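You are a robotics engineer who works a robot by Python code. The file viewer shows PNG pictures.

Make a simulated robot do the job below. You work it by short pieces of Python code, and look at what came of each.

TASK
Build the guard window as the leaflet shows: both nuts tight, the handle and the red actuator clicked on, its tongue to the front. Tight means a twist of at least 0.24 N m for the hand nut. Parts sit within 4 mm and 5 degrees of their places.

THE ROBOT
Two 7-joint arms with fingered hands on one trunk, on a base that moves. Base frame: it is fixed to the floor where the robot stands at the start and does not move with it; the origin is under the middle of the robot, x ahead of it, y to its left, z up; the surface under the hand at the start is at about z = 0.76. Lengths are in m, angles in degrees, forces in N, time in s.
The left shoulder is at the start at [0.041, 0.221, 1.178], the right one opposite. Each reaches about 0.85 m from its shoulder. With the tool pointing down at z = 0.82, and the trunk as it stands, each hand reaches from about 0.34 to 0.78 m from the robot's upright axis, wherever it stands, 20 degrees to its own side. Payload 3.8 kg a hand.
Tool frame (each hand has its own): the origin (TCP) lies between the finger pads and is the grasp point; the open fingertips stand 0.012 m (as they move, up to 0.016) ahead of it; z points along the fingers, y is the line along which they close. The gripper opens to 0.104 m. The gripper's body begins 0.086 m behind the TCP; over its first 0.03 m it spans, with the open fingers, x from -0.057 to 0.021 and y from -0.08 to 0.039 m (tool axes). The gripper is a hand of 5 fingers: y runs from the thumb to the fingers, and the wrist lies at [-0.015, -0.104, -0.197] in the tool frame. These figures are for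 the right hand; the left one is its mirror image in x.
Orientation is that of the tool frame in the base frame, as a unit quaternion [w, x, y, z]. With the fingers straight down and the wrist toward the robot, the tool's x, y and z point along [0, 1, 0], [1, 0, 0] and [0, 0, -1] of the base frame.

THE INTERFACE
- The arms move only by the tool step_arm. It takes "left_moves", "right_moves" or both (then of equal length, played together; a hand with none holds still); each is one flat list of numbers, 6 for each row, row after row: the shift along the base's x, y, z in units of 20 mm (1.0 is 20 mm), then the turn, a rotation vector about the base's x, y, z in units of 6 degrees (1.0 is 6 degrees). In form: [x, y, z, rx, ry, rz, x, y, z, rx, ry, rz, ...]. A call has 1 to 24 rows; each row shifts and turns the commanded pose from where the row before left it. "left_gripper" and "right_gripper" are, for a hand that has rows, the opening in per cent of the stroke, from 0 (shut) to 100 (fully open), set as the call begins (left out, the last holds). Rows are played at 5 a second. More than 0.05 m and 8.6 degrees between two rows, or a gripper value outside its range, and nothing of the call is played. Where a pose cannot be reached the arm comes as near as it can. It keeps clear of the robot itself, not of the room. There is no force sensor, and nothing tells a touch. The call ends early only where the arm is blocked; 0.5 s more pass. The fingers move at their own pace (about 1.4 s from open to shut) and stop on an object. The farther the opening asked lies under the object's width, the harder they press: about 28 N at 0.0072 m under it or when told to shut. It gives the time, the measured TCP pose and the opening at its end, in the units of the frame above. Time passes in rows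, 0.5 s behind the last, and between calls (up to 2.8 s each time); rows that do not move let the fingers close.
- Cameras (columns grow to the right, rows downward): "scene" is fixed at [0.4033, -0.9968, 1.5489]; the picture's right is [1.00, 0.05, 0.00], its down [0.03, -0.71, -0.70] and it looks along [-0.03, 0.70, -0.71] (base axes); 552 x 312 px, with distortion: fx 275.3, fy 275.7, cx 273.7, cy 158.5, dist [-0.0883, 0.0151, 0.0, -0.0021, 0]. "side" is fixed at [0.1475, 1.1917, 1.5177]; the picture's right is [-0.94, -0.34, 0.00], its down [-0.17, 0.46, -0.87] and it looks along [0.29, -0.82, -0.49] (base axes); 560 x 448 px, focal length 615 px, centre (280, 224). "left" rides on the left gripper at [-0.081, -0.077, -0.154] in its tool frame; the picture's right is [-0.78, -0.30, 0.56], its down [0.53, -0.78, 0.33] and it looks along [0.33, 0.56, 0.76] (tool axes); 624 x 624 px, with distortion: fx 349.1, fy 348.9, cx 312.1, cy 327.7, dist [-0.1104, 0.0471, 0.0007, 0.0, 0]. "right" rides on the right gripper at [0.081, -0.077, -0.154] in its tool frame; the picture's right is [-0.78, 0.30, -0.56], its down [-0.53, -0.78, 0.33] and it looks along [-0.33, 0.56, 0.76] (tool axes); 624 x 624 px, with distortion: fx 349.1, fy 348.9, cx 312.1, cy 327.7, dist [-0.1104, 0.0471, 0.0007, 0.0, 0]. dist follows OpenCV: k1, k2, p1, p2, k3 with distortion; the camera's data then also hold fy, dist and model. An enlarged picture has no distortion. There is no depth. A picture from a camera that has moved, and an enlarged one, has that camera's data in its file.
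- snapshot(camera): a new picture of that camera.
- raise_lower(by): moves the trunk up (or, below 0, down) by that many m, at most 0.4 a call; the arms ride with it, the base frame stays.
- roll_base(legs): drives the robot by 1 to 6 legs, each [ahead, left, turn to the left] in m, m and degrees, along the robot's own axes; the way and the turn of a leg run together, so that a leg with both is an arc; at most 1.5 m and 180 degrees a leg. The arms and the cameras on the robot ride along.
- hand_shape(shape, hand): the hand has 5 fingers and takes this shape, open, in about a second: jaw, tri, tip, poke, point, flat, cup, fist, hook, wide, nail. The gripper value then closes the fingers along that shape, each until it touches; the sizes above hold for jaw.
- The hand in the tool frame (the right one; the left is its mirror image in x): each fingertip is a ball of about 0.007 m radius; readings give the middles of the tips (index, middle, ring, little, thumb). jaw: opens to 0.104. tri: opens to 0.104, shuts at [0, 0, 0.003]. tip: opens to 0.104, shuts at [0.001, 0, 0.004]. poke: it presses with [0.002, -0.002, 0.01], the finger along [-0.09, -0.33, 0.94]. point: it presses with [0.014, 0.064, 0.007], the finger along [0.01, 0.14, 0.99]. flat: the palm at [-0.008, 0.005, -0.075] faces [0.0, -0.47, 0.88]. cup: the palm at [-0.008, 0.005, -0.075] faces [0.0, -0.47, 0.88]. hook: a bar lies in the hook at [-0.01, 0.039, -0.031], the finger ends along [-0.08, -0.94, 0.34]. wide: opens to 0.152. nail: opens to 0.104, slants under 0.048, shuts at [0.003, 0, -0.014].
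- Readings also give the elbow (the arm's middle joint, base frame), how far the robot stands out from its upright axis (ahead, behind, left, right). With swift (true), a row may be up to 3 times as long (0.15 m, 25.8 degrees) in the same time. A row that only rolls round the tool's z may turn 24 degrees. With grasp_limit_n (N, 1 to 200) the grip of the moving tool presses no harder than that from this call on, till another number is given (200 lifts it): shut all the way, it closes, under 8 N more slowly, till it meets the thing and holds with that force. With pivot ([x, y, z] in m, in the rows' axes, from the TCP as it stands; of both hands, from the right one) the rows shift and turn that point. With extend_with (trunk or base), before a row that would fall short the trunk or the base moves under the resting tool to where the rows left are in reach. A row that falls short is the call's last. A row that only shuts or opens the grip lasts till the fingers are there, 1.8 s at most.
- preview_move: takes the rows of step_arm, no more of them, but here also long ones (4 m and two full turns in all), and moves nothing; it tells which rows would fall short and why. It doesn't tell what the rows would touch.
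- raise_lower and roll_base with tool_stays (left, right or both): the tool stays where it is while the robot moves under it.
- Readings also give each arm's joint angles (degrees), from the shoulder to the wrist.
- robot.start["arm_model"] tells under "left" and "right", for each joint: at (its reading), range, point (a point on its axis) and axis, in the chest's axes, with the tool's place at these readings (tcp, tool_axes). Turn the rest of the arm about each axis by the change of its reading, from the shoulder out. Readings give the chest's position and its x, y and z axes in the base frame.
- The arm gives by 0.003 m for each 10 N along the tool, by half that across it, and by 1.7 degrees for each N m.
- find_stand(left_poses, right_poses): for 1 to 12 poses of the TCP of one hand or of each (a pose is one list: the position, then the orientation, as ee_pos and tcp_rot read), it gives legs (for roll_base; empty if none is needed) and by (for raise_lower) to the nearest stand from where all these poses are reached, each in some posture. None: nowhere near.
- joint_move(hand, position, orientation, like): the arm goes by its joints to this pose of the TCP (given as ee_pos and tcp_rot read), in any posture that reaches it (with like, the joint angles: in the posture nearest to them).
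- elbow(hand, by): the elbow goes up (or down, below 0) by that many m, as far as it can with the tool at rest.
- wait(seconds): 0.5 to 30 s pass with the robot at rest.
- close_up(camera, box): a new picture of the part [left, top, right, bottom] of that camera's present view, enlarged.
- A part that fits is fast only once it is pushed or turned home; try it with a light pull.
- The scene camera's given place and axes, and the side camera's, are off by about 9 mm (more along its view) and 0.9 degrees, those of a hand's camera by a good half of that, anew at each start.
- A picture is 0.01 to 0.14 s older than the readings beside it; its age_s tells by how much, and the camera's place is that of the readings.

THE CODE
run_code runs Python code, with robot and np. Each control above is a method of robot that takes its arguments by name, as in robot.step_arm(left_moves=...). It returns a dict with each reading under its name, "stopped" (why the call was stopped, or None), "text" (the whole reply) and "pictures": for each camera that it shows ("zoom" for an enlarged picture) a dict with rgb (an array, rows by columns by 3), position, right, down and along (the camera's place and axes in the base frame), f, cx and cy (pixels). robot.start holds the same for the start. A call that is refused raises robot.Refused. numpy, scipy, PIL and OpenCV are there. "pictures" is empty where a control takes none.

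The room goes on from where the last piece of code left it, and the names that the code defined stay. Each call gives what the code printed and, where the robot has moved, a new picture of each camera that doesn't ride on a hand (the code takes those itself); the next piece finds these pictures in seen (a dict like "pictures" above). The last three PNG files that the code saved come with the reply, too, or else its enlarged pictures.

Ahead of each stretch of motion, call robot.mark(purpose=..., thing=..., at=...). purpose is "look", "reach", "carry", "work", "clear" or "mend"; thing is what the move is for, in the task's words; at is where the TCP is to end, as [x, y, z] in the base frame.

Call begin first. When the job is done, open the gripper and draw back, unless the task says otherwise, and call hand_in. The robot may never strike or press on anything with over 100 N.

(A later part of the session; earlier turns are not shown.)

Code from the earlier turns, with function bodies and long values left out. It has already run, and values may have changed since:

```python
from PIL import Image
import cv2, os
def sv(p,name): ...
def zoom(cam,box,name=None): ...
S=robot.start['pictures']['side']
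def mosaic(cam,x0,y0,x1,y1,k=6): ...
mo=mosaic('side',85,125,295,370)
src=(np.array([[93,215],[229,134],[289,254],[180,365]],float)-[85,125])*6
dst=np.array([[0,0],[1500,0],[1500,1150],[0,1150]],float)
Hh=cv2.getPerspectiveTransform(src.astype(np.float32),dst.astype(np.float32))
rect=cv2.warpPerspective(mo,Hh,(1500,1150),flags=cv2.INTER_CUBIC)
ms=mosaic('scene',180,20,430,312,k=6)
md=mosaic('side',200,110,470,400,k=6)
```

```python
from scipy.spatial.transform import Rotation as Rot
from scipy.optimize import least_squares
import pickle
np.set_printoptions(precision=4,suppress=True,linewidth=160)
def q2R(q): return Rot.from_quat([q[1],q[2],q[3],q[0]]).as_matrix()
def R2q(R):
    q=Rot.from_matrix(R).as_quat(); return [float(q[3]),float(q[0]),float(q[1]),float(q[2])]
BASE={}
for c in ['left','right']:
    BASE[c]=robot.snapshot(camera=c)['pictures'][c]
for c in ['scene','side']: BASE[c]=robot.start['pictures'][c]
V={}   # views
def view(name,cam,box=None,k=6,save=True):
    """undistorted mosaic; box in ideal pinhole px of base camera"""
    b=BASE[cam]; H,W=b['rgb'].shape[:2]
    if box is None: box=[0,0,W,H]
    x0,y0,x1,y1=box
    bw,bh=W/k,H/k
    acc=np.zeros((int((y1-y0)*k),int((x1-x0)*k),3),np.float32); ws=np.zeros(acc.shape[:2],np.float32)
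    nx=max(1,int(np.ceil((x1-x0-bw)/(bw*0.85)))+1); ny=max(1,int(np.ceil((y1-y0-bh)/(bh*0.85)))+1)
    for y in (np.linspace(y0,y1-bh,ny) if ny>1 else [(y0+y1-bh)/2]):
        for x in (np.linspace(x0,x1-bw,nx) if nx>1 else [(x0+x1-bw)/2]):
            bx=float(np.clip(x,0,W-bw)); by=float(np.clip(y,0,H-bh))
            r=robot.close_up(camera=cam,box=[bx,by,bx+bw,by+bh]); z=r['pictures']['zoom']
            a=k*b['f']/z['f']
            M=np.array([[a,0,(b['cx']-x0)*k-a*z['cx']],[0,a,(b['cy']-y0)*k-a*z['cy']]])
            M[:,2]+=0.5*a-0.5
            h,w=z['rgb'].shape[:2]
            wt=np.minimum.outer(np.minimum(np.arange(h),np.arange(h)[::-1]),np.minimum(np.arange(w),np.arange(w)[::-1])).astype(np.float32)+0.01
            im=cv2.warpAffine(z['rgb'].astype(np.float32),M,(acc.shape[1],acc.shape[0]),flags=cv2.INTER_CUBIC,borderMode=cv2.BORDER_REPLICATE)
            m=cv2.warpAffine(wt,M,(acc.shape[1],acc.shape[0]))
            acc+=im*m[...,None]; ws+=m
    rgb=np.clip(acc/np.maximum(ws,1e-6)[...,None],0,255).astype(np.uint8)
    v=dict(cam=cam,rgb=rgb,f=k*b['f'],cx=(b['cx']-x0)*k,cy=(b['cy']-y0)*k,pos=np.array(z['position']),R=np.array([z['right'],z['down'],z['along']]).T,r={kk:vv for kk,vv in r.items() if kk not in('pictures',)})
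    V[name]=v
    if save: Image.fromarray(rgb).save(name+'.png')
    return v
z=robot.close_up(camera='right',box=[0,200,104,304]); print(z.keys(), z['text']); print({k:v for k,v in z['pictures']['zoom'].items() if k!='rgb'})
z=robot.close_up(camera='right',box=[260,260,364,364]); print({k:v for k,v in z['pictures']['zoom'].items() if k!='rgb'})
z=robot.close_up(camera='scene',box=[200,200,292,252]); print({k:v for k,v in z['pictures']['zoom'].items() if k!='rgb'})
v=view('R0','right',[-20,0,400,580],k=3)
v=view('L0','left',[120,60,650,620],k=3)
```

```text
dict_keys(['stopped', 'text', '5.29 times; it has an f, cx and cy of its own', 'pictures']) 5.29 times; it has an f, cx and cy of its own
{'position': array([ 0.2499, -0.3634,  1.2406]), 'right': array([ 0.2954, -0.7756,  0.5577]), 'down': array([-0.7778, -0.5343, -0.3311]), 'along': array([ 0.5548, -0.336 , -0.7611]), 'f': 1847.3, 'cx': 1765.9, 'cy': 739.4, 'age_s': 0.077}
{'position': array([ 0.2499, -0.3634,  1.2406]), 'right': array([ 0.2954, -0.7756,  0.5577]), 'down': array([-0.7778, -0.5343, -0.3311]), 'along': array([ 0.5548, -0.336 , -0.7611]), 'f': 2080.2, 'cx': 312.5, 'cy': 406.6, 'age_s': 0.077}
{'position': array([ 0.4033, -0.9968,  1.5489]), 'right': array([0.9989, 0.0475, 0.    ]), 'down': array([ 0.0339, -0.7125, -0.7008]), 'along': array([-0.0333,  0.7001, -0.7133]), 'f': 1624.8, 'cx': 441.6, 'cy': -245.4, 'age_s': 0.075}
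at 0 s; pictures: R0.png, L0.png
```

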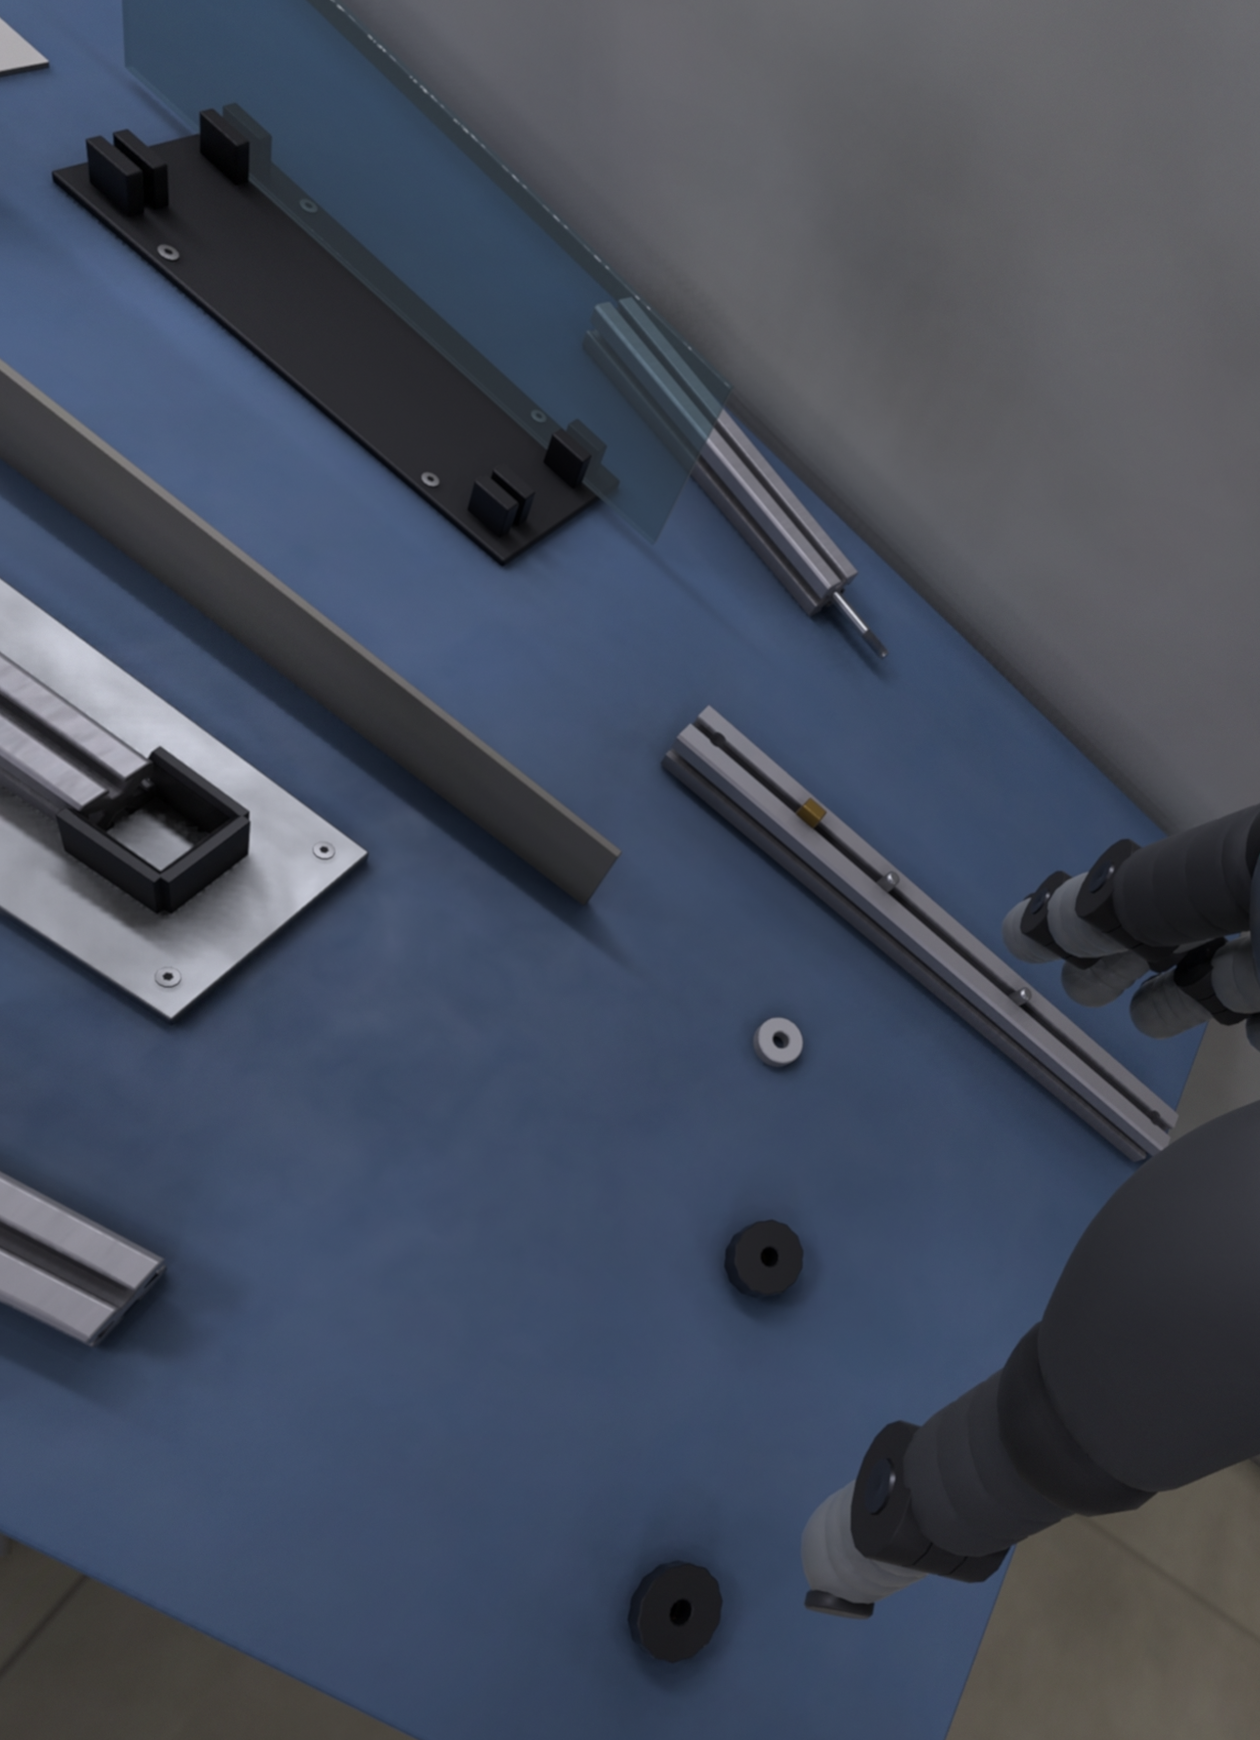

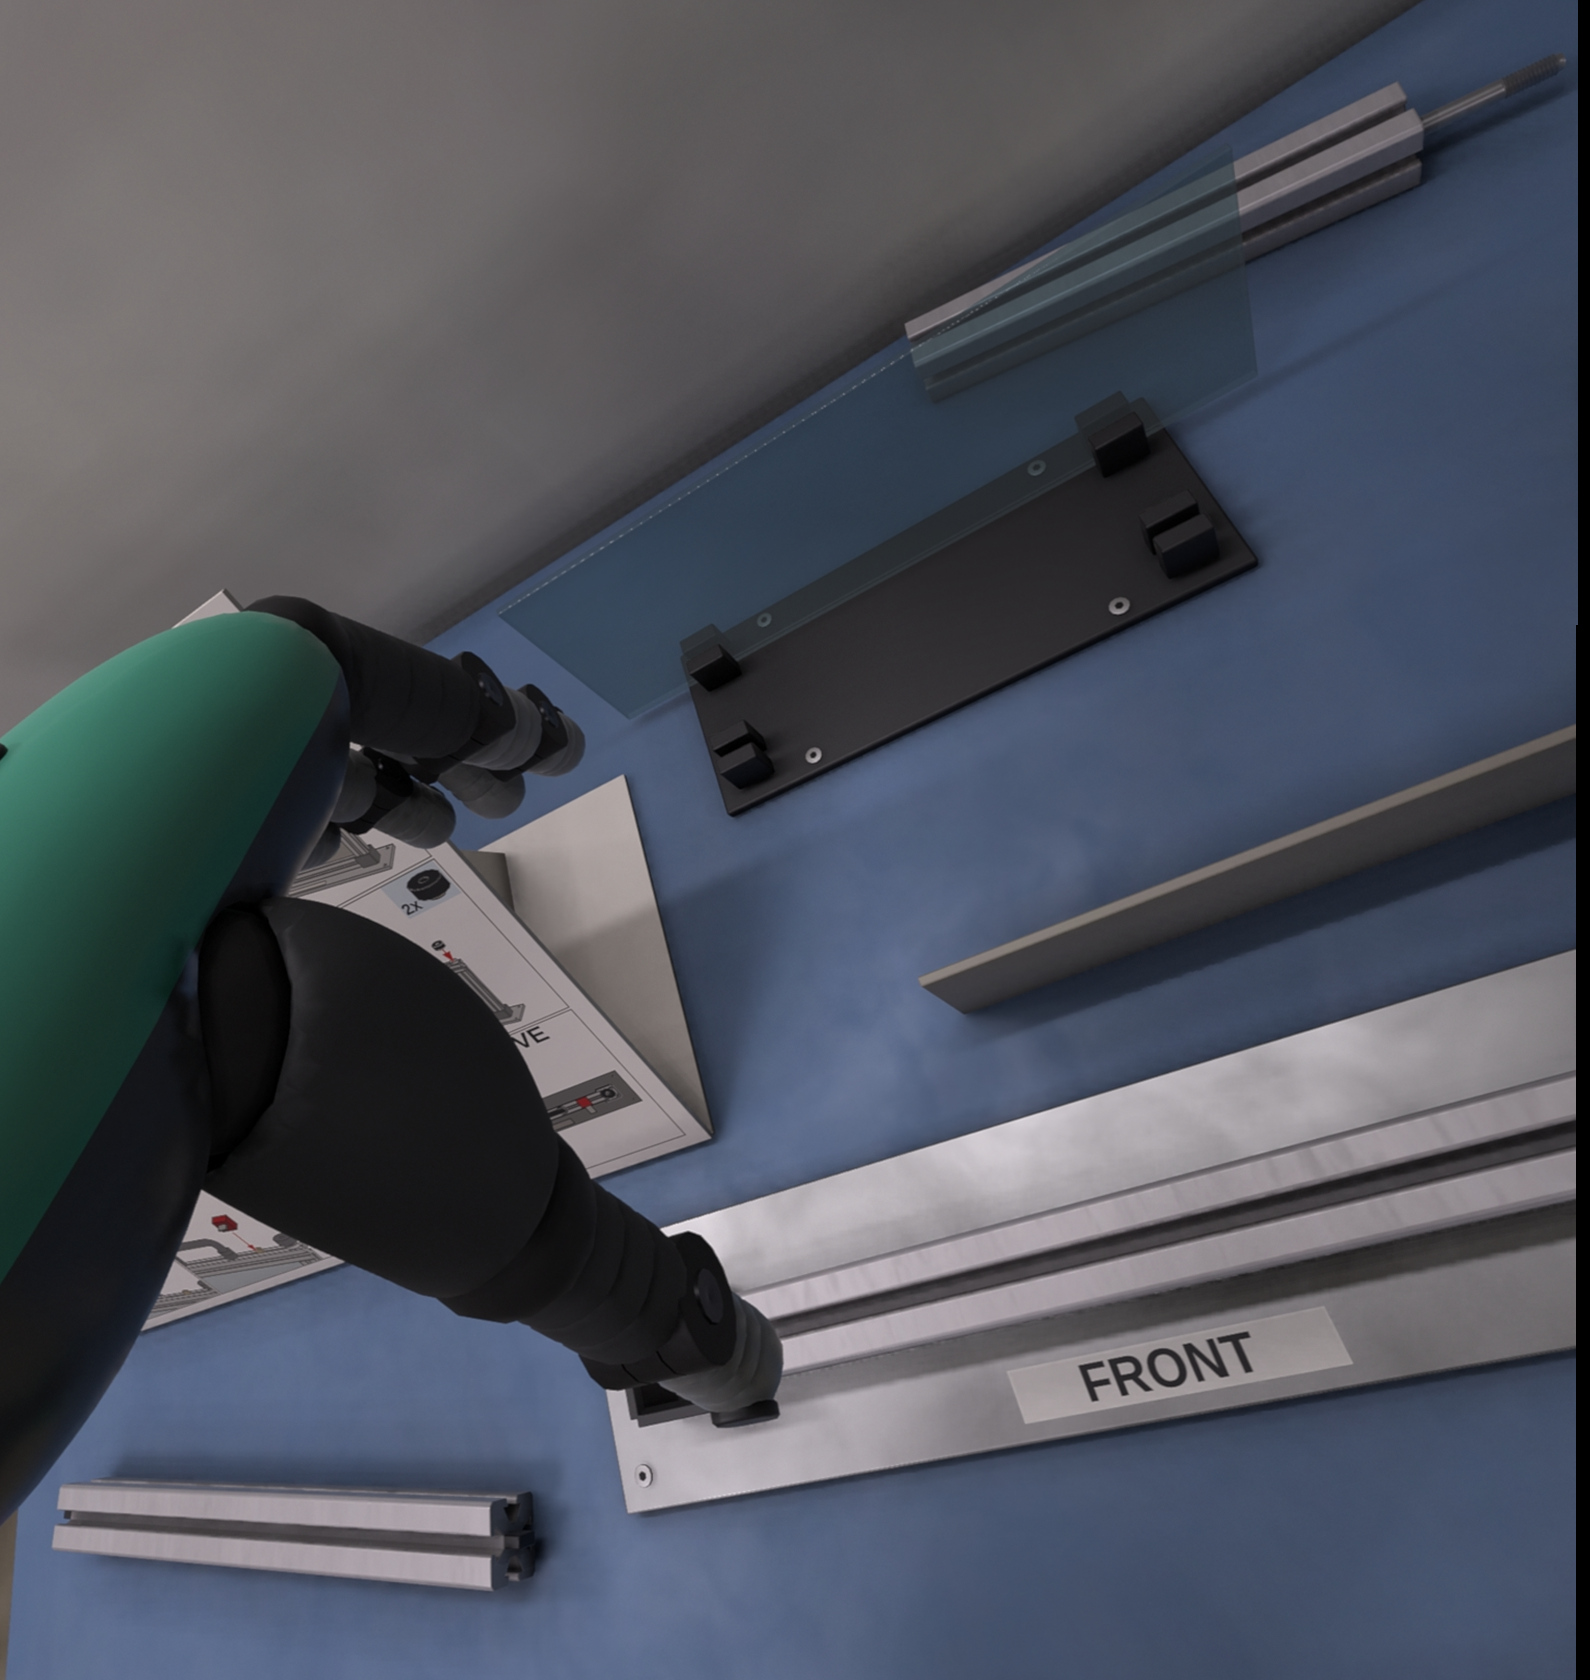

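```python
from PIL import ImageDraw
view('C0','scene',[180,20,430,312],k=6,save=False)
view('S0','side',[200,110,470,400],k=6,save=False)
view('S0l','side',[85,125,295,370],k=6,save=False)
V['R0']['r']=robot.start; V['L0']['r']=robot.start
def tiles(items,name='t.png',half=20,sc=5,cols=7,gain=None):
    n=len(items); rows=(n+cols-1)//cols; s=2*half*sc
    out=Image.new('RGB',(min(cols,n)*(s+4),rows*(s+4)),(255,255,255))
    for i,(lab,vn,(u,v)) in enumerate(items):
        im=V[vn]['rgb']
        M=np.array([[sc,0,(half-u)*sc+0.5*sc-0.5],[0,sc,(half-v)*sc+0.5*sc-0.5]],float)
        t=cv2.warpAffine(im,M,(s,s),flags=cv2.INTER_CUBIC).astype(np.float32)
        lo,hi=np.percentile(t,0.5),np.percentile(t,99.5)
        t=np.clip((t-lo)/(hi-lo+1e-6),0,1)**0.75*255
        t=Image.fromarray(t.astype(np.uint8)); d=ImageDraw.Draw(t)
        c=s//2
        for a,b in [((c-14,c),(c-4,c)),((c+4,c),(c+14,c)),((c,c-14),(c,c-4)),((c,c+4),(c,c+14))]: d.line([a,b],fill=(255,0,0))
        d.text((2,2),f'{lab} {vn} {u:.0f},{v:.0f}',fill=(255,255,0))
        out.paste(t,((i%cols)*(s+4),(i//cols)*(s+4)))
    out.save(name)
OBS={
'b1':{'C0':(635,511),'S0':(752,1012),'L0':(643,1475)},
'b2':{'C0':(728,521),'S0':(559,958)},
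'b3':{'C0':(547,874),'R0':(168,976)},
'b4':{'C0':(664,889),'R0':(324,850)},
'r1':{'C0':(968,682),'R0':(168,252),'L0':(813,755)},
'r2':{'C0':(1086,696),'R0':(308,205),'L0':(764,621)},
'r3':{'C0':(967,818),'R0':(430,479),'L0':(1119,605),'S0':(480,516)},
'r4':{'C0':(1095,833),'R0':(538,415),'L0':(1036,467)},
's1':{'C0':(732,1179),'R0':(780,1039),'S0':(993,321)},
's2':{'C0':(1190,1465),'S0':(669,162)},
'n1':{'C0':(541,1221),'R0':(769,1256)},
'n2':{'C0':(271,1254),'R0':(680,1611),'S0':(1508,319)},
'k1':{'C0':(790,625),'L0':(921,980),'S0':(634,598)},
'k2':{'C0':(753,963),'R0':(618,851),'S0':(919,317)},
'lf1':{'C0':(1023,608),'R0':(48,62),'L0':(624,775)},
}
tiles([(p,vn,uv) for p,o in OBS.items() for vn,uv in o.items()])
```

```text
at 0 s; pictures: t.png
```

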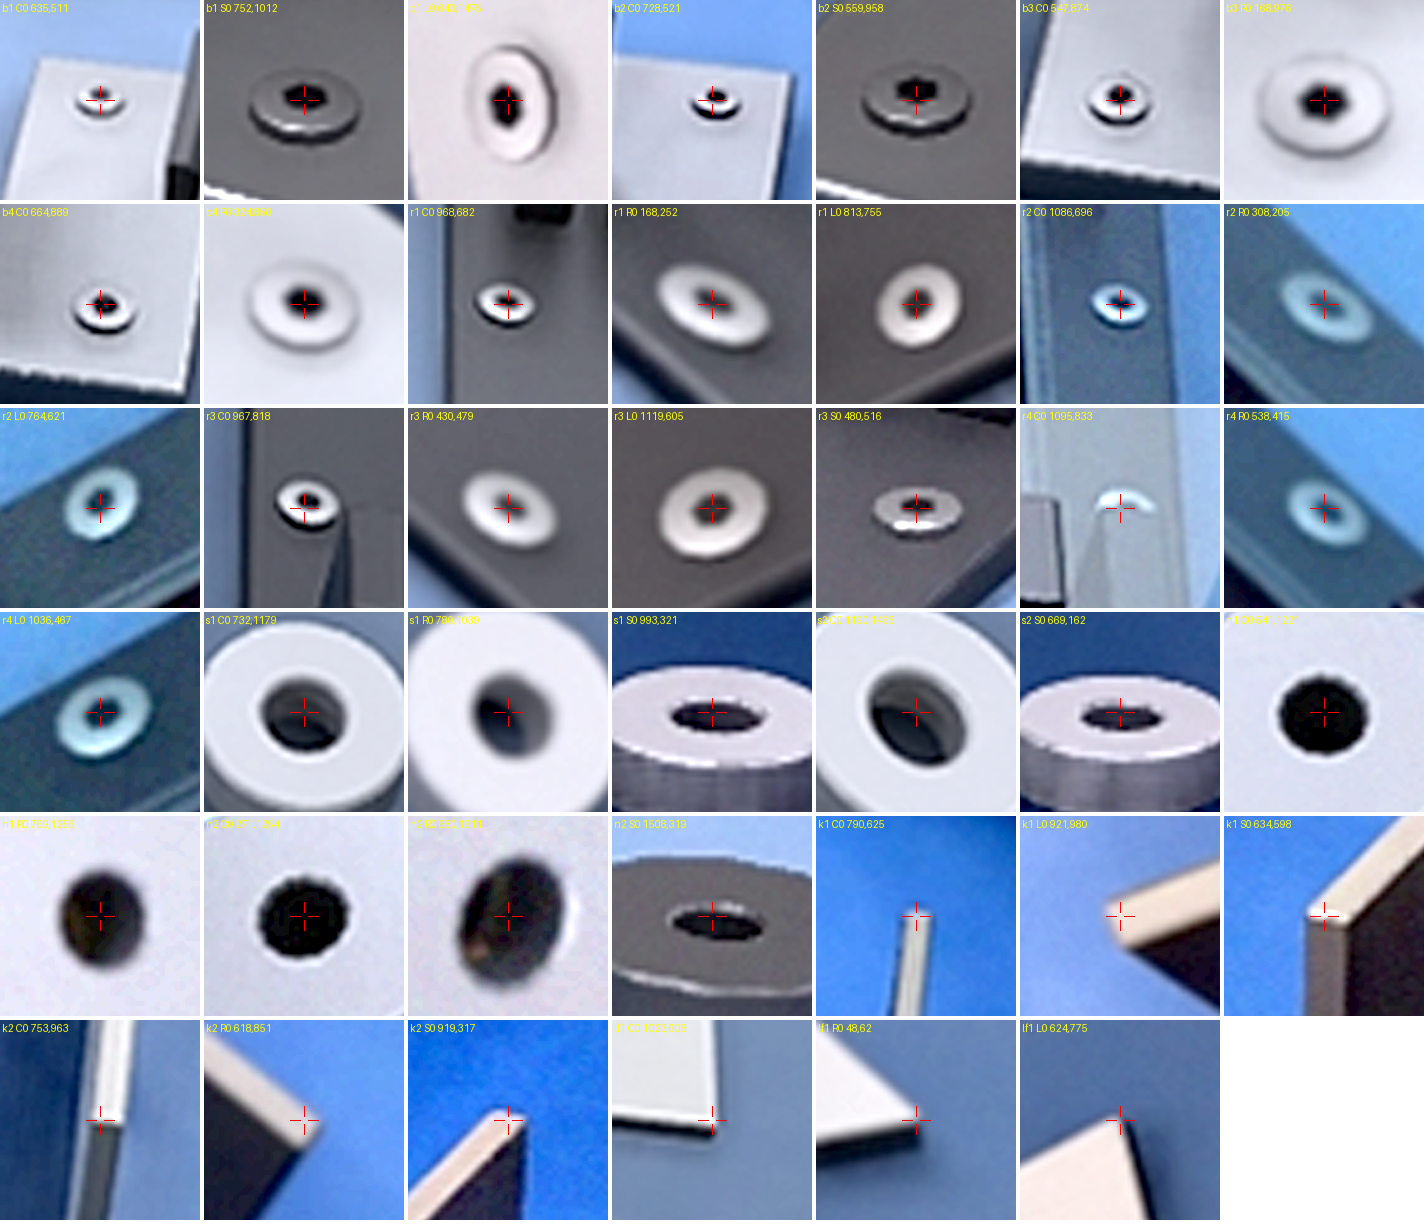

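```python
def blob(vn,uv,rad=8,dark=True,frac=0.5):
    g=V[vn]['rgb'].astype(np.float32).mean(2)
    u,v=uv; K=4
    R_=int(rad*1.6)+2
    M=np.array([[K,0,(R_-u)*K],[0,K,(R_-v)*K]],float)
    t=cv2.warpAffine(g,M,(2*R_*K+1,2*R_*K+1),flags=cv2.INTER_CUBIC)
    if not dark: t=-t
    yy,xx=np.mgrid[:t.shape[0],:t.shape[1]]; d=np.hypot(xx-R_*K,yy-R_*K)/K
    inner=t[d<max(1.5,rad*0.3)]; lo=np.percentile(inner,40); hi=np.percentile(t[d<rad*1.3],80)
    m=(t<lo+frac*(hi-lo)).astype(np.uint8)
    n,lab=cv2.connectedComponents(m)
    cand=lab[(d<max(1.5,rad*0.3))&(m>0)]
    l=np.bincount(cand).argmax(); mm=lab==l
    return (u+(xx[mm].mean()-R_*K)/K, v+(yy[mm].mean()-R_*K)/K), np.sqrt(mm.sum()/np.pi)/K
for p,o in OBS.items():
    if p[0] in 'brsn':
        for vn in list(o):
            if (p,vn)==('r4','C0'): del o[vn]; continue
            rad={'b':7,'r':6,'s':14,'n':12}[p[0]]*(0.6 if vn=='C0' and p[0] in 'br' else 1)
            uv,rr=blob(vn,o[vn],rad,frac=0.6 if p[0]=='s' else 0.5)
            dd=np.array(uv)-o[vn]
            print(p,vn,dd.round(1),round(rr,1),end=' | ')
            if np.abs(dd).max()<2.6: o[vn]=uv
OBS['k1']={'C0':(790,624.5),'L0':(920,981.5),'S0':(634.5,598.5)}
OBS['k2']={'C0':(753.7,963.5),'R0':(619.3,854),'S0':(918.5,316)}
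OBS['lf1']={'C0':(1023.5,609),'R0':(48,62.5),'L0':(624,774.5)}
CAL={c:np.zeros(6) for c in ['scene','side','left','right']}
VD={}   # per-view small corrections
def campose(vn,cal=None,vd=None):
    v=V[vn]; c=(cal or CAL)[v['cam']]
    d=(VD if vd is None else vd).get(vn)
    if d is not None: c=c+d
    return v['pos']+v['R']@c[:3], v['R']@Rot.from_rotvec(c[3:]).as_matrix()
def proj(vn,P,cal=None,vd=None):
    v=V[vn]; p,R=campose(vn,cal,vd); X=(np.asarray(P,float)-p)@R
    return np.stack([v['f']*X[...,0]/X[...,2]+v['cx']-0.5, v['f']*X[...,1]/X[...,2]+v['cy']-0.5],-1)
def ray(vn,uv):
    v=V[vn]; p,R=campose(vn); d=R@np.array([(uv[0]+0.5-v['cx'])/v['f'],(uv[1]+0.5-v['cy'])/v['f'],1]); return p,d/np.linalg.norm(d)
def onz(vn,uv,z):
    p,d=ray(vn,uv); return p+d*(z-p[2])/d[2]
def tri(o,verbose=False):
    A=np.zeros((3,3));b=np.zeros(3)
    for vn,uv in o.items():
        p,d=ray(vn,uv); M=np.eye(3)-np.outer(d,d); A+=M; b+=M@p
    X=np.linalg.solve(A,b)
    X=least_squares(lambda X:np.concatenate([proj(vn,X)-uv for vn,uv in o.items()]),X).x
    if verbose: print(X,{vn:(proj(vn,X)-uv).round(1).tolist() for vn,uv in o.items()})
    return X
for v in V.values():
    U,_,Wt=np.linalg.svd(v['R']); v['R']=U@Wt
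KNOWN=[]  # (view, uv, P, sigma_m)
PT={}
LEVEL=[['b1','b2','b3','b4'],['r1','r2','r3','r4'],['s1','s2'],['n1','n2'],['k1','k2']]
def BA(verbose=True,vsig=(0.0003,0.0007),px=0.7):
    cams=list(CAL); names=[p for p in OBS if len(OBS[p])>=2]
    hv=sorted({vn for p in names for vn in OBS[p] if V[vn]['cam'] in('left','right')})
    X0=np.array([PT[p] if p in PT else tri(OBS[p]) for p in names])
    x0=np.concatenate([np.concatenate([CAL[c] for c in cams]),np.concatenate([VD.get(h,np.zeros(6)) for h in hv]),X0.ravel()])
    byv={}
    for i,p in enumerate(names):
        for vn,uv in OBS[p].items(): byv.setdefault(vn,[]).append((i,uv))
    def un(x):
        return {c:x[6*i:6*i+6] for i,c in enumerate(cams)},{h:x[24+6*i:30+6*i] for i,h in enumerate(hv)},x[24+6*len(hv):].reshape(-1,3)
    def f(x):
        cal,vd,X=un(x); r=[]
        for vn,l in byv.items():
            e=((proj(vn,X[[i for i,_ in l]],cal,vd)-np.array([uv for _,uv in l]))/px).ravel()
            r.append(np.sign(e)*np.sqrt(2*4*(np.sqrt(1+e*e/4)-1)))
        for c in cams:
            s=(0.006,0.009) if c in('scene','side') else (0.003,0.005)
            r.append(cal[c][:3]/s[0]); r.append(cal[c][3:]/s[1])
        for h in hv: r.append(vd[h][:3]/vsig[0]); r.append(vd[h][3:]/vsig[1])
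        for vn,uv,P,s in KNOWN:
            dist=np.linalg.norm(P-V[vn]['pos']); r.append((proj(vn,P,cal,vd)-uv)/(s/dist*V[vn]['f']))
        for g in LEVEL:
            zz=np.array([X[names.index(p),2] for p in g if p in names])
            if len(zz)>1: r.append((zz-zz.mean())/0.0001)
        return np.concatenate(r)
    s=least_squares(f,x0,x_scale=0.001)
    cal,vd,X=un(s.x); CAL.update(cal); VD.update(vd); PT.update(dict(zip(names,X)))
    C=np.linalg.inv(s.jac.T@s.jac); sd=np.sqrt(np.diag(C))
    if verbose:
        print('cost',s.cost,len(s.fun),len(x0))
        for i,c in enumerate(cams): print(c,(cal[c][:3]*1e3).round(1),np.degrees(cal[c][3:]).round(2),'sd',(sd[6*i:6*i+3]*1e3).round(1),np.degrees(sd[6*i+3:6*i+6]).round(2))
        for h in hv: print(h,(vd[h][:3]*1e3).round(2),np.degrees(vd[h][3:]).round(3))
        for i,p in enumerate(names): print(p,X[i],(sd[24+6*len(hv)+3*i:][:3]*1e3).round(1),{vn:(proj(vn,X[i])-uv).round(1).tolist() for vn,uv in OBS[p].items()})
print(); BA()
def tips(r,h):
    R=q2R(r[h+'_tcp_rot']); return np.array(r[h+'_fingertips'])@R.T+r[h+'_ee_pos']
def circ(d,vn,P,rad,col):
    uv=proj(vn,P); rr=rad/np.linalg.norm(P-V[vn]['pos'])*V[vn]['f']; d.ellipse([uv[0]-rr,uv[1]-rr,uv[0]+rr,uv[1]+rr],outline=col)
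view('S0t','side',[280,10,480,150],k=6,save=False)
ims=[]
for vn,h in [('C0','left'),('C0','right'),('S0t','left'),('S0t','right'),('L0','left'),('R0','right')]:
    im=Image.fromarray((255*(V[vn]['rgb']/255.)**0.7).astype(np.uint8)); d=ImageDraw.Draw(im); T=tips(robot.start,h)
    for P in T: circ(d,vn,P,0.007,(255,0,0))
    for idx in ([0,1,2],[4]):
        c=proj(vn,T[idx]).mean(0); w=70 if vn[0] in 'CS' else 140
        ims.append(im.crop([int(c[0]-w),int(c[1]-w),int(c[0]+w),int(c[1]+w)]).resize((350,350),Image.BICUBIC))
out=Image.new('RGB',(1400,1050))
for i,im in enumerate(ims): out.paste(im,((i%4)*350,(i//4)*350))
out.save('t.png')
```

```text
b1 C0 [-0.3 -1.8] 2.1 | b1 S0 [-0.1 -1.1] 3.5 | b1 L0 [-0.9  0.7] 3.8 | b2 C0 [ 0.5 -1.3] 1.8 | b2 S0 [-0.3 -2.5] 3.6 | b3 C0 [-0.4 -1.4] 2.2 | b3 R0 [-0.6  0.1] 4.2 | b4 C0 [ 0.5 -0.3] 2.3 | b4 R0 [-0.2 -0.9] 3.6 | r1 C0 [-0.5 -1.1] 2.0 | r1 R0 [ 0.  -1.1] 3.3 | r1 L0 [-0.3 -0.7] 3.1 | r2 C0 [-0.3 -0.9] 1.9 | r2 R0 [ 0.2 -0.2] 2.9 | r2 L0 [-0.6 -1.9] 3.0 | r3 C0 [ 0.6 -2. ] 2.6 | r3 R0 [ 0.2 -0.8] 2.8 | r3 L0 [-0.3 -0.2] 3.8 | r3 S0 [-0.1 -0.9] 2.4 | r4 R0 [0.5 0.2] 2.5 | r4 L0 [ 0.1 -0.3] 3.5 | s1 C0 [-0.5  0.3] 8.1 | s1 R0 [0.3 0.4] 8.3 | s1 S0 [0.4 0.6] 5.5 | s2 C0 [-0.3  0.9] 9.7 | s2 S0 [-0.2  0.7] 4.8 | n1 C0 [-0.6  0.3] 8.3 | n1 R0 [-0.   0.3] 9.2 | n2 C0 [-0.7 -0. ] 8.5 | n2 R0 [0.  0.8] 11.6 | n2 S0 [0.9 1.6] 5.1 | 
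cost 12.609800361248052 130 81
scene [ 6.4 -8.6 10.9] [-0.28  0.74 -0.09] sd [3.2 2.9 3.5] [0.11 0.15 0.14]
side [-6.6  8.2 -0.7] [ 0.05 -0.22 -0.17] sd [4.1 3.5 5.2] [0.08 0.13 0.12]
left [-1.8 -0.2 -1.6] [-0.09 -0.23 -0.37] sd [2.2 2.2 2.1] [0.17 0.19 0.15]
right [3.8 5.1 0.8] [-0.07  0.34  0.19] sd [2.2 2.1 2. ] [0.14 0.17 0.13]
L0 [-0.02 -0.   -0.02] [-0.002 -0.005 -0.007]
R0 [0.04 0.05 0.01] [-0.001  0.007  0.004]
b1 [0.4322 0.1454 0.7653] [2.3 2.6 2.7] {'C0': [0.3, 0.2], 'S0': [-0.0, 0.1], 'L0': [0.1, 0.1]}
b2 [0.5081 0.1354 0.7653] [2.4 2.6 2.7] {'C0': [0.2, -0.1], 'S0': [0.1, 0.0]}
b3 [ 0.3788 -0.2605  0.7653] [2.2 2.1 2.7] {'C0': [0.0, -0.2], 'R0': [0.0, 0.1]}
b4 [ 0.4547 -0.2706  0.7653] [2.3 2.1 2.7] {'C0': [0.0, -0.4], 'R0': [0.1, 0.1]}
r1 [ 0.6767 -0.0528  0.7626] [2.6 2.4 2.7] {'C0': [0.2, 0.0], 'R0': [-0.1, 0.1], 'L0': [-0.0, -0.0]}
r2 [ 0.7603 -0.0641  0.7626] [2.8 2.5 2.7] {'C0': [0.1, -0.2], 'R0': [0.0, -0.2], 'L0': [0.2, 0.0]}
r3 [ 0.6581 -0.1928  0.7626] [2.5 2.3 2.7] {'C0': [-0.3, 0.1], 'R0': [0.1, 0.1], 'L0': [-0.3, -0.2], 'S0': [0.2, 0.1]}
r4 [ 0.7417 -0.204   0.7626] [2.8 2.4 2.7] {'R0': [0.0, -0.1], 'L0': [0.0, 0.0]}
s1 [ 0.4908 -0.4825  0.7622] [2.4 2.4 2.7] {'C0': [-0.1, 0.0], 'R0': [0.1, 0.1], 'S0': [-0.2, 0.3]}
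s2 [ 0.7078 -0.6332  0.7622] [2.9 2.8 2.7] {'C0': [0.1, -0.1], 'S0': [0.2, -0.2]}
n1 [ 0.3873 -0.5203  0.7736] [2.3 2.5 2.7] {'C0': [-0.1, -0.0], 'R0': [0.1, -0.1]}
n2 [ 0.2475 -0.5461  0.7736] [2.4 2.5 2.7] {'C0': [0.1, 0.2], 'R0': [-0.2, -0.0], 'S0': [0.0, -0.2]}
k1 [ 0.5419 -0.0549  0.8108] [2.3 2.3 2.6] {'C0': [-0.1, 0.1], 'L0': [0.1, 0.1], 'S0': [-0.2, -0.1]}
k2 [ 0.5033 -0.3682  0.8108] [2.3 2.2 2.6] {'C0': [0.0, 0.0], 'R0': [-0.0, -0.0], 'S0': [0.0, -0.1]}
lf1 [0.7326 0.0406 0.7573] [2.8 2.6 2.9] {'C0': [-0.3, 0.4], 'R0': [0.0, -0.1], 'L0': [-0.1, -0.1]}
at 0 s; pictures: t.png
```

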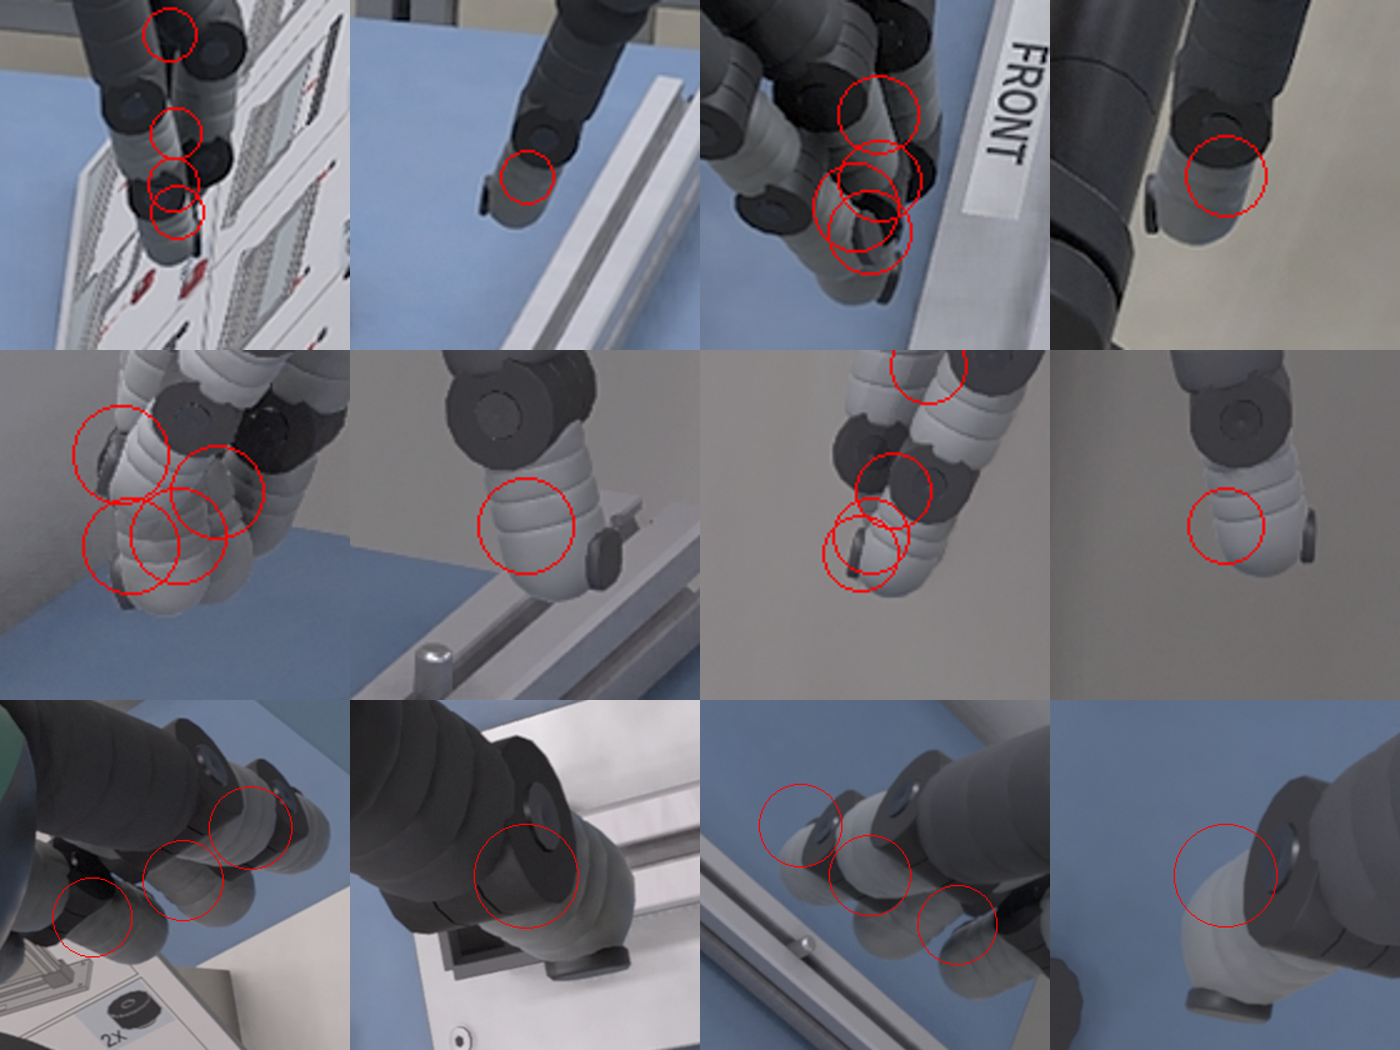

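```python
spec=[('C0','left'),('C0','right'),('S0t','left'),('S0t','right'),('L0','left'),('R0','right')]
org=[]
for vn,h in spec:
    T=tips(robot.start,h)
    for idx in ([0,1,2],[4]):
        c=proj(vn,T[idx]).mean(0); w=70 if vn[0] in 'CS' else 140
        org.append((vn,T,np.array([int(c[0]-w),int(c[1]-w)]),350/(2*w)))
picks=[(0,0,(167,237)),(1,4,(166,202)),(3,4,(148,203)),(5,4,(198,203)),(6,0,(193,211)),(7,4,(213,188)),(8,0,(289,133)),(8,1,(214,186)),(8,2,(127,227)),(9,4,(233,205)),(10,0,(121,165)),(10,1,(194,217)),(10,2,(281,259)),(11,4,(184,237))]
KNOWN.clear()
for t,fi,uv in picks:
    vn,T,o,s=org[t]; KNOWN.append((vn,o+(np.array(uv)+0.5)/s-0.5,T[fi],0.0007))
BA()
for vn,uv,P,s in KNOWN: print(vn,((proj(vn,P)-uv)*np.linalg.norm(P-V[vn]['pos'])/V[vn]['f']*1e3).round(1))
```

```text
cost 41.46345159511454 158 81
scene [ 11.2 -13.9  17.6] [-0.2   0.73 -0.27] sd [1.7 1.3 1.8] [0.08 0.11 0.08]
side [-5.4  2.5  1.2] [-0.07 -0.42 -0.16] sd [2.2 1.7 3.7] [0.07 0.09 0.07]
left [-7.6 -2.1  0.3] [-0.24 -0.34 -0.47] sd [0.7 0.7 0.7] [0.13 0.14 0.11]
right [ 1.2 -0.4  1.5] [0.24 0.32 0.18] sd [0.6 0.6 0.7] [0.1  0.11 0.08]
L0 [-0.08 -0.02  0.  ] [-0.005 -0.007 -0.009]
R0 [ 0.01 -0.    0.02] [0.005 0.006 0.004]
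b1 [0.4353 0.1485 0.7706] [0.7 1.  0.9] {'C0': [0.3, 0.3], 'S0': [-0.2, 0.1], 'L0': [0.1, 0.2]}
b2 [0.5108 0.1387 0.7706] [0.7 1.  0.9] {'C0': [0.2, 0.1], 'S0': [0.1, 0.1]}
b3 [ 0.383  -0.2555  0.7706] [0.6 0.6 0.9] {'C0': [-0.3, -0.4], 'R0': [0.2, -0.1]}
b4 [ 0.4584 -0.2652  0.7706] [0.6 0.5 0.9] {'C0': [-0.4, -0.6], 'R0': [0.3, -0.1]}
r1 [ 0.6789 -0.0477  0.7677] [0.8 0.8 0.9] {'C0': [0.1, 0.3], 'R0': [-0.1, 0.1], 'L0': [-0.1, 0.0]}
r2 [ 0.7622 -0.0585  0.7677] [1.  0.9 0.9] {'C0': [0.0, 0.2], 'R0': [-0.1, 0.1], 'L0': [-0.1, -0.0]}
r3 [ 0.6608 -0.1869  0.7677] [0.8 0.7 0.9] {'C0': [-0.2, 0.2], 'R0': [0.1, -0.3], 'L0': [-0.2, -0.1], 'S0': [0.3, -0.0]}
r4 [ 0.7439 -0.1977  0.7677] [1.  0.7 0.9] {'R0': [-0.1, -0.1], 'L0': [0.1, -0.1]}
s1 [ 0.4952 -0.4752  0.7665] [0.7 0.6 0.9] {'C0': [-0.0, 0.0], 'R0': [0.2, 0.1], 'S0': [-0.1, 0.5]}
s2 [ 0.7115 -0.6244  0.7664] [1.3 0.8 1. ] {'C0': [0.2, -0.2], 'S0': [0.3, -0.3]}
n1 [ 0.3923 -0.513   0.7774] [0.7 0.7 0.9] {'C0': [0.1, -0.0], 'R0': [-0.0, 0.1]}
n2 [ 0.2536 -0.5391  0.7774] [0.6 0.7 0.9] {'C0': [0.6, -0.1], 'R0': [-0.0, 0.8], 'S0': [-0.4, 0.0]}
k1 [ 0.5449 -0.0503  0.8154] [0.6 0.6 0.7] {'C0': [0.1, 0.5], 'L0': [0.4, 0.3], 'S0': [-0.5, 0.5]}
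k2 [ 0.507  -0.3617  0.8154] [0.6 0.5 0.7] {'C0': [-0.1, -0.3], 'R0': [0.2, -0.6], 'S0': [0.6, -0.5]}
lf1 [0.734  0.0452 0.763 ] [1.1 1.1 1.3] {'C0': [-0.5, 0.5], 'R0': [-0.0, -0.1], 'L0': [-0.3, -0.3]}
C0 [ 0.4 -0.5]
C0 [-0.2 -1. ]
C0 [-0.7  1. ]
S0t [ 0.8 -1.2]
S0t [-0.1  0.4]
S0t [-0.6 -0.3]
L0 [-0.3  0.5]
L0 [0.7 0.3]
L0 [-0.2 -0.2]
L0 [-0.7 -1. ]
R0 [-0.7  0.1]
R0 [-1.4 -0.3]
R0 [-1.3  0.9]
R0 [ 1.8 -0.4]
at 0 s; pictures: none, as the robot has not moved
```

```python
def T(lab,**o):
    print(lab,end=' '); return tri(o,True)
T('postB tip',C0=(1197,1110),L0=(1565,60),R0=(885,655),S0=(465,274))
T('postB top near-left',C0=(1184,1026),L0=(1423,127))
T('postB top near-right',C0=(1238,1034),L0=(1399,83),R0=(857,572))
T('postB top far-right',C0=(1263,808),L0=(905,325))
T('postB top far-left',C0=(1217,800),R0=(596,307))
T('postA near-right',C0=(399,919),R0=(163,1259))
T('postA near-left',C0=(353,914),R0=(92,1343))
T('postA tip',C0=(445,672),S0=(1245,768))
T('mid near-left',C0=(616,440),L0=(493,1589),S0=(746,1083))
T('mid near-right',C0=(650,444),L0=(492,1500),S0=(682,1056))
T('mid far-left',C0=(709,276),L0=(53,1548),S0=(163,1594))
T('mid far-right',C0=(739,280),L0=(60,1486),S0=(85,1553))
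T('top far-left',C0=(910,987),R0=(678,736),S0=(720,348))
T('top far-right',C0=(956,992),R0=(709,706),S0=(665,335))
T('top near-left',C0=(886,1621),S0=(990,111))
T('top pin1',C0=(932,1168),R0=(893,876),S0=(802,229))
T('top pin2',C0=(929,1342),R0=(1025,993),S0=(878,164))
T('top peg',C0=(934,1082),R0=(814,808),S0=(757,265))
T('pane top far',C0=(1105,492),L0=(498,612))
T('pane top near',C0=(1138,800),L0=(1232,146),R0=(731,384),S0=(427,184))
T('pane bot near',C0=(1085,930),L0=(1258,375),R0=(655,543),S0=(432,413))
T('pane bot far',L0=(630,718),R0=(125,68))
T('kick bot far',L0=(966,1012),S0=(633,717))
T('kick bot near',C0=(746,1022),R0=(586,903),S0=(915,423))
T('plate c1',C0=(623,503),L0=(627,1512),S0=(769,1041))
T('plate c2',C0=(744,515),S0=(517,968))
T('plate c3',C0=(527,885),R0=(171,1018))
T('plate c4',C0=(681,906),R0=(367,853))
T('act',C0=(578,339),S0=(694,1416))
T('leaf top near',C0=(1046,287),S0l=(862,53))
T('leaf top far',C0=(1031,43),S0l=(48,547))
T('leaf bot near',C0=(775,580),S0l=(1226,765))
T('handle far foot',C0=(1056,378),S0l=(133,1100))
for uv in [(43,1527),(536,249),(1186,310),(1430,1650)]: print('table',onz('C0',uv,0.760))
for uv in [(1071,438),(1056,378)]: print('handle',onz('C0',uv,0.762))
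view('Cact','scene',[255,60,301,90],k=6,save=False)
z=zoom('side',[300,330,360,378],'a.png'); z=zoom('scene',[335,65,381,100],'b.png'); z=zoom('right',[0,235,104,339],'c.png')
```

```text
postB tip [ 0.7561 -0.4233  0.7752] {'C0': [-2.5, 1.3], 'L0': [-1.3, -1.0], 'R0': [0.1, 0.6], 'S0': [-0.5, -0.7]}
postB top near-left [ 0.7579 -0.373   0.7884] {'C0': [0.4, -0.3], 'L0': [0.3, 0.3]}
postB top near-right [ 0.7839 -0.3812  0.7901] {'C0': [-3.9, 3.1], 'L0': [-2.0, -2.1], 'R0': [-0.1, -1.2]}
postB top far-right [ 0.8477 -0.1913  0.7887] {'C0': [-1.6, 1.5], 'L0': [-1.4, -1.1]}
postB top far-left [ 0.8207 -0.1838  0.7885] {'C0': [0.0, -0.0], 'R0': [-0.0, 0.0]}
postA near-right [ 0.2952 -0.3163  0.7889] {'C0': [-1.7, 0.5], 'R0': [0.1, -0.9]}
postA near-left [ 0.266  -0.3154  0.7904] {'C0': [-3.6, 0.8], 'R0': [0.2, -1.8]}
postA tip [ 0.3001 -0.0691  0.7763] {'C0': [-1.3, 0.1], 'S0': [-0.7, -0.1]}
mid near-left [0.4172 0.2179 0.7907] {'C0': [-0.7, 0.2], 'L0': [-0.5, -0.6], 'S0': [0.4, 0.1]}
mid near-right [0.4442 0.2093 0.7902] {'C0': [-2.4, 3.6], 'L0': [1.1, 4.1], 'S0': [-4.9, -1.7]}
mid far-left [0.5002 0.5053 0.7909] {'C0': [-0.7, 0.9], 'L0': [0.2, 0.8], 'S0': [-0.7, -0.3]}
mid far-right [0.5275 0.4981 0.7912] {'C0': [-1.6, 1.2], 'L0': [0.1, 0.7], 'S0': [-0.9, -0.4]}
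top far-left [ 0.6008 -0.3526  0.7882] {'C0': [-1.9, 0.3], 'R0': [0.4, -0.2], 'S0': [-1.2, -0.2]}
top far-right [ 0.6284 -0.356   0.7891] {'C0': [0.2, 0.8], 'R0': [-0.1, -1.0], 'S0': [0.7, 0.1]}
top near-left [ 0.5541 -0.7099  0.7863] {'C0': [-0.4, 0.1], 'S0': [-0.5, -0.2]}
top pin1 [ 0.5979 -0.4831  0.7985] {'C0': [-0.6, -0.5], 'R0': [0.4, 0.9], 'S0': [-1.1, -0.0]}
top pin2 [ 0.5849 -0.5825  0.7978] {'C0': [-1.3, -0.3], 'R0': [1.4, 0.0], 'S0': [-1.2, 0.6]}
top peg [ 0.6049 -0.4283  0.7996] {'C0': [-0.9, -0.2], 'R0': [1.0, -0.4], 'S0': [-0.3, 0.5]}
pane top far [0.7634 0.0276 0.8819] {'C0': [-0.8, 0.9], 'L0': [-0.7, -0.4]}
pane top near [ 0.7229 -0.2829  0.8813] {'C0': [-3.8, -0.4], 'L0': [-1.5, -1.1], 'R0': [0.4, 2.6], 'S0': [-2.1, -1.0]}
pane bot near [ 0.7206 -0.2827  0.7657] {'C0': [-2.5, 0.5], 'L0': [-1.2, -2.1], 'R0': [-1.0, 1.4], 'S0': [-0.7, -0.1]}
pane bot far [0.7588 0.0281 0.7676] {'L0': [0.1, 0.6], 'R0': [0.5, -0.3]}
kick bot far [ 0.5439 -0.051   0.7605] {'L0': [-0.7, -1.0], 'S0': [1.3, 0.5]}
kick bot near [ 0.5066 -0.3618  0.7603] {'C0': [-2.0, 0.3], 'R0': [0.0, 0.2], 'S0': [-1.6, -0.5]}
plate c1 [0.4254 0.1612 0.7685] {'C0': [-0.0, -0.6], 'L0': [0.7, 0.6], 'S0': [-0.8, -0.1]}
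plate c2 [0.5233 0.1488 0.7687] {'C0': [-0.4, 0.1], 'S0': [-0.2, -0.1]}
plate c3 [ 0.3707 -0.2652  0.7681] {'C0': [-0.6, 0.3], 'R0': [0.1, -0.4]}
plate c4 [ 0.4685 -0.2775  0.7672] {'C0': [-1.0, 0.7], 'R0': [0.1, -0.8]}
act [0.3837 0.3833 0.7904] {'C0': [3.6, -0.6], 'S0': [1.2, 0.3]}
leaf top near [0.6937 0.0472 1.0251] {'C0': [-0.3, 0.2], 'S0l': [-0.2, -0.1]}
leaf top far [0.749  0.466  1.0263] {'C0': [-0.1, 0.0], 'S0l': [-0.0, -0.0]}
leaf bot near [0.5445 0.0685 0.7648] {'C0': [-1.0, 0.3], 'S0l': [-0.5, -0.2]}
handle far foot [0.8165 0.3886 0.7637] {'C0': [0.6, -0.3], 'S0l': [0.2, 0.2]}
table [ 0.167  -0.6768  0.76  ]
table [0.3304 0.613  0.76  ]
table [0.9657 0.5297 0.76  ]
table [ 0.8036 -0.7018  0.76  ]
handle [0.8132 0.2911 0.762 ]
handle [0.8168 0.391  0.762 ]
at 0 s; pictures: a.png, b.png, c.png
```

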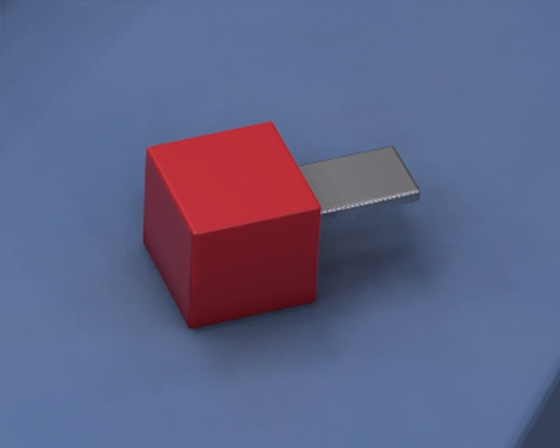

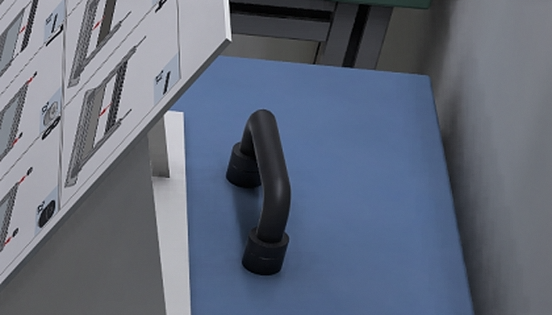

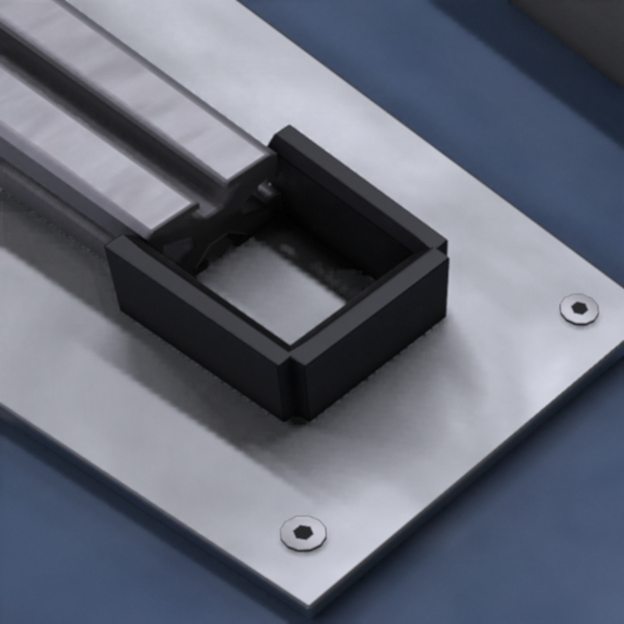

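```python
view('Crob','scene',[0,0,300,290],k=4)
view('Srob','side',[280,0,560,448],k=3)
def Rz(a): return Rot.from_euler('z',a,degrees=True).as_matrix()
def Rx(a): return Rot.from_euler('x',a,degrees=True).as_matrix()
def Ry(a): return Rot.from_euler('y',a,degrees=True).as_matrix()
RD=np.array([[0,1,0],[1,0,0],[0,0,-1.]]).T
def pose(p,R): return [float(x) for x in p]+R2q(R)
for lab,h,p,R in [('postB','right',[0.787,-0.33,0.778],Rz(-18.4)@RD),('postA','right',[0.29,-0.17,0.778],Rz(-4.5)@RD),('pane','right',[0.742,-0.127,0.86],Rz(-7.4)@RD),('s2','right',[0.7115,-0.624,0.77],Rz(-30)@RD),('handle','left',[0.815,0.34,0.81],Ry(25)@RD),('mid','left',[0.472,0.358,0.778],Rz(-16)@RD)]:
    r=robot.find_stand(**{h+'_poses':[pose(p,R)]}); print(lab,r['text'])
```

```text
postB legs: [[0.075, 0.0, 0.0]]
by: -0.2
postA legs: []
by: 0.0
pane legs: [[0.075, 0.0, 0.0]]
by: -0.1
s2 legs: [[0.075, -0.225, 0.0]]
by: -0.1
handle legs: [[0.075, 0.225, 0.0], [0.0, 0.0, -30.0]]
by: -0.2
mid legs: []
by: 0.0
at 0 s; pictures: scene, side, Crob.png, Srob.png
```

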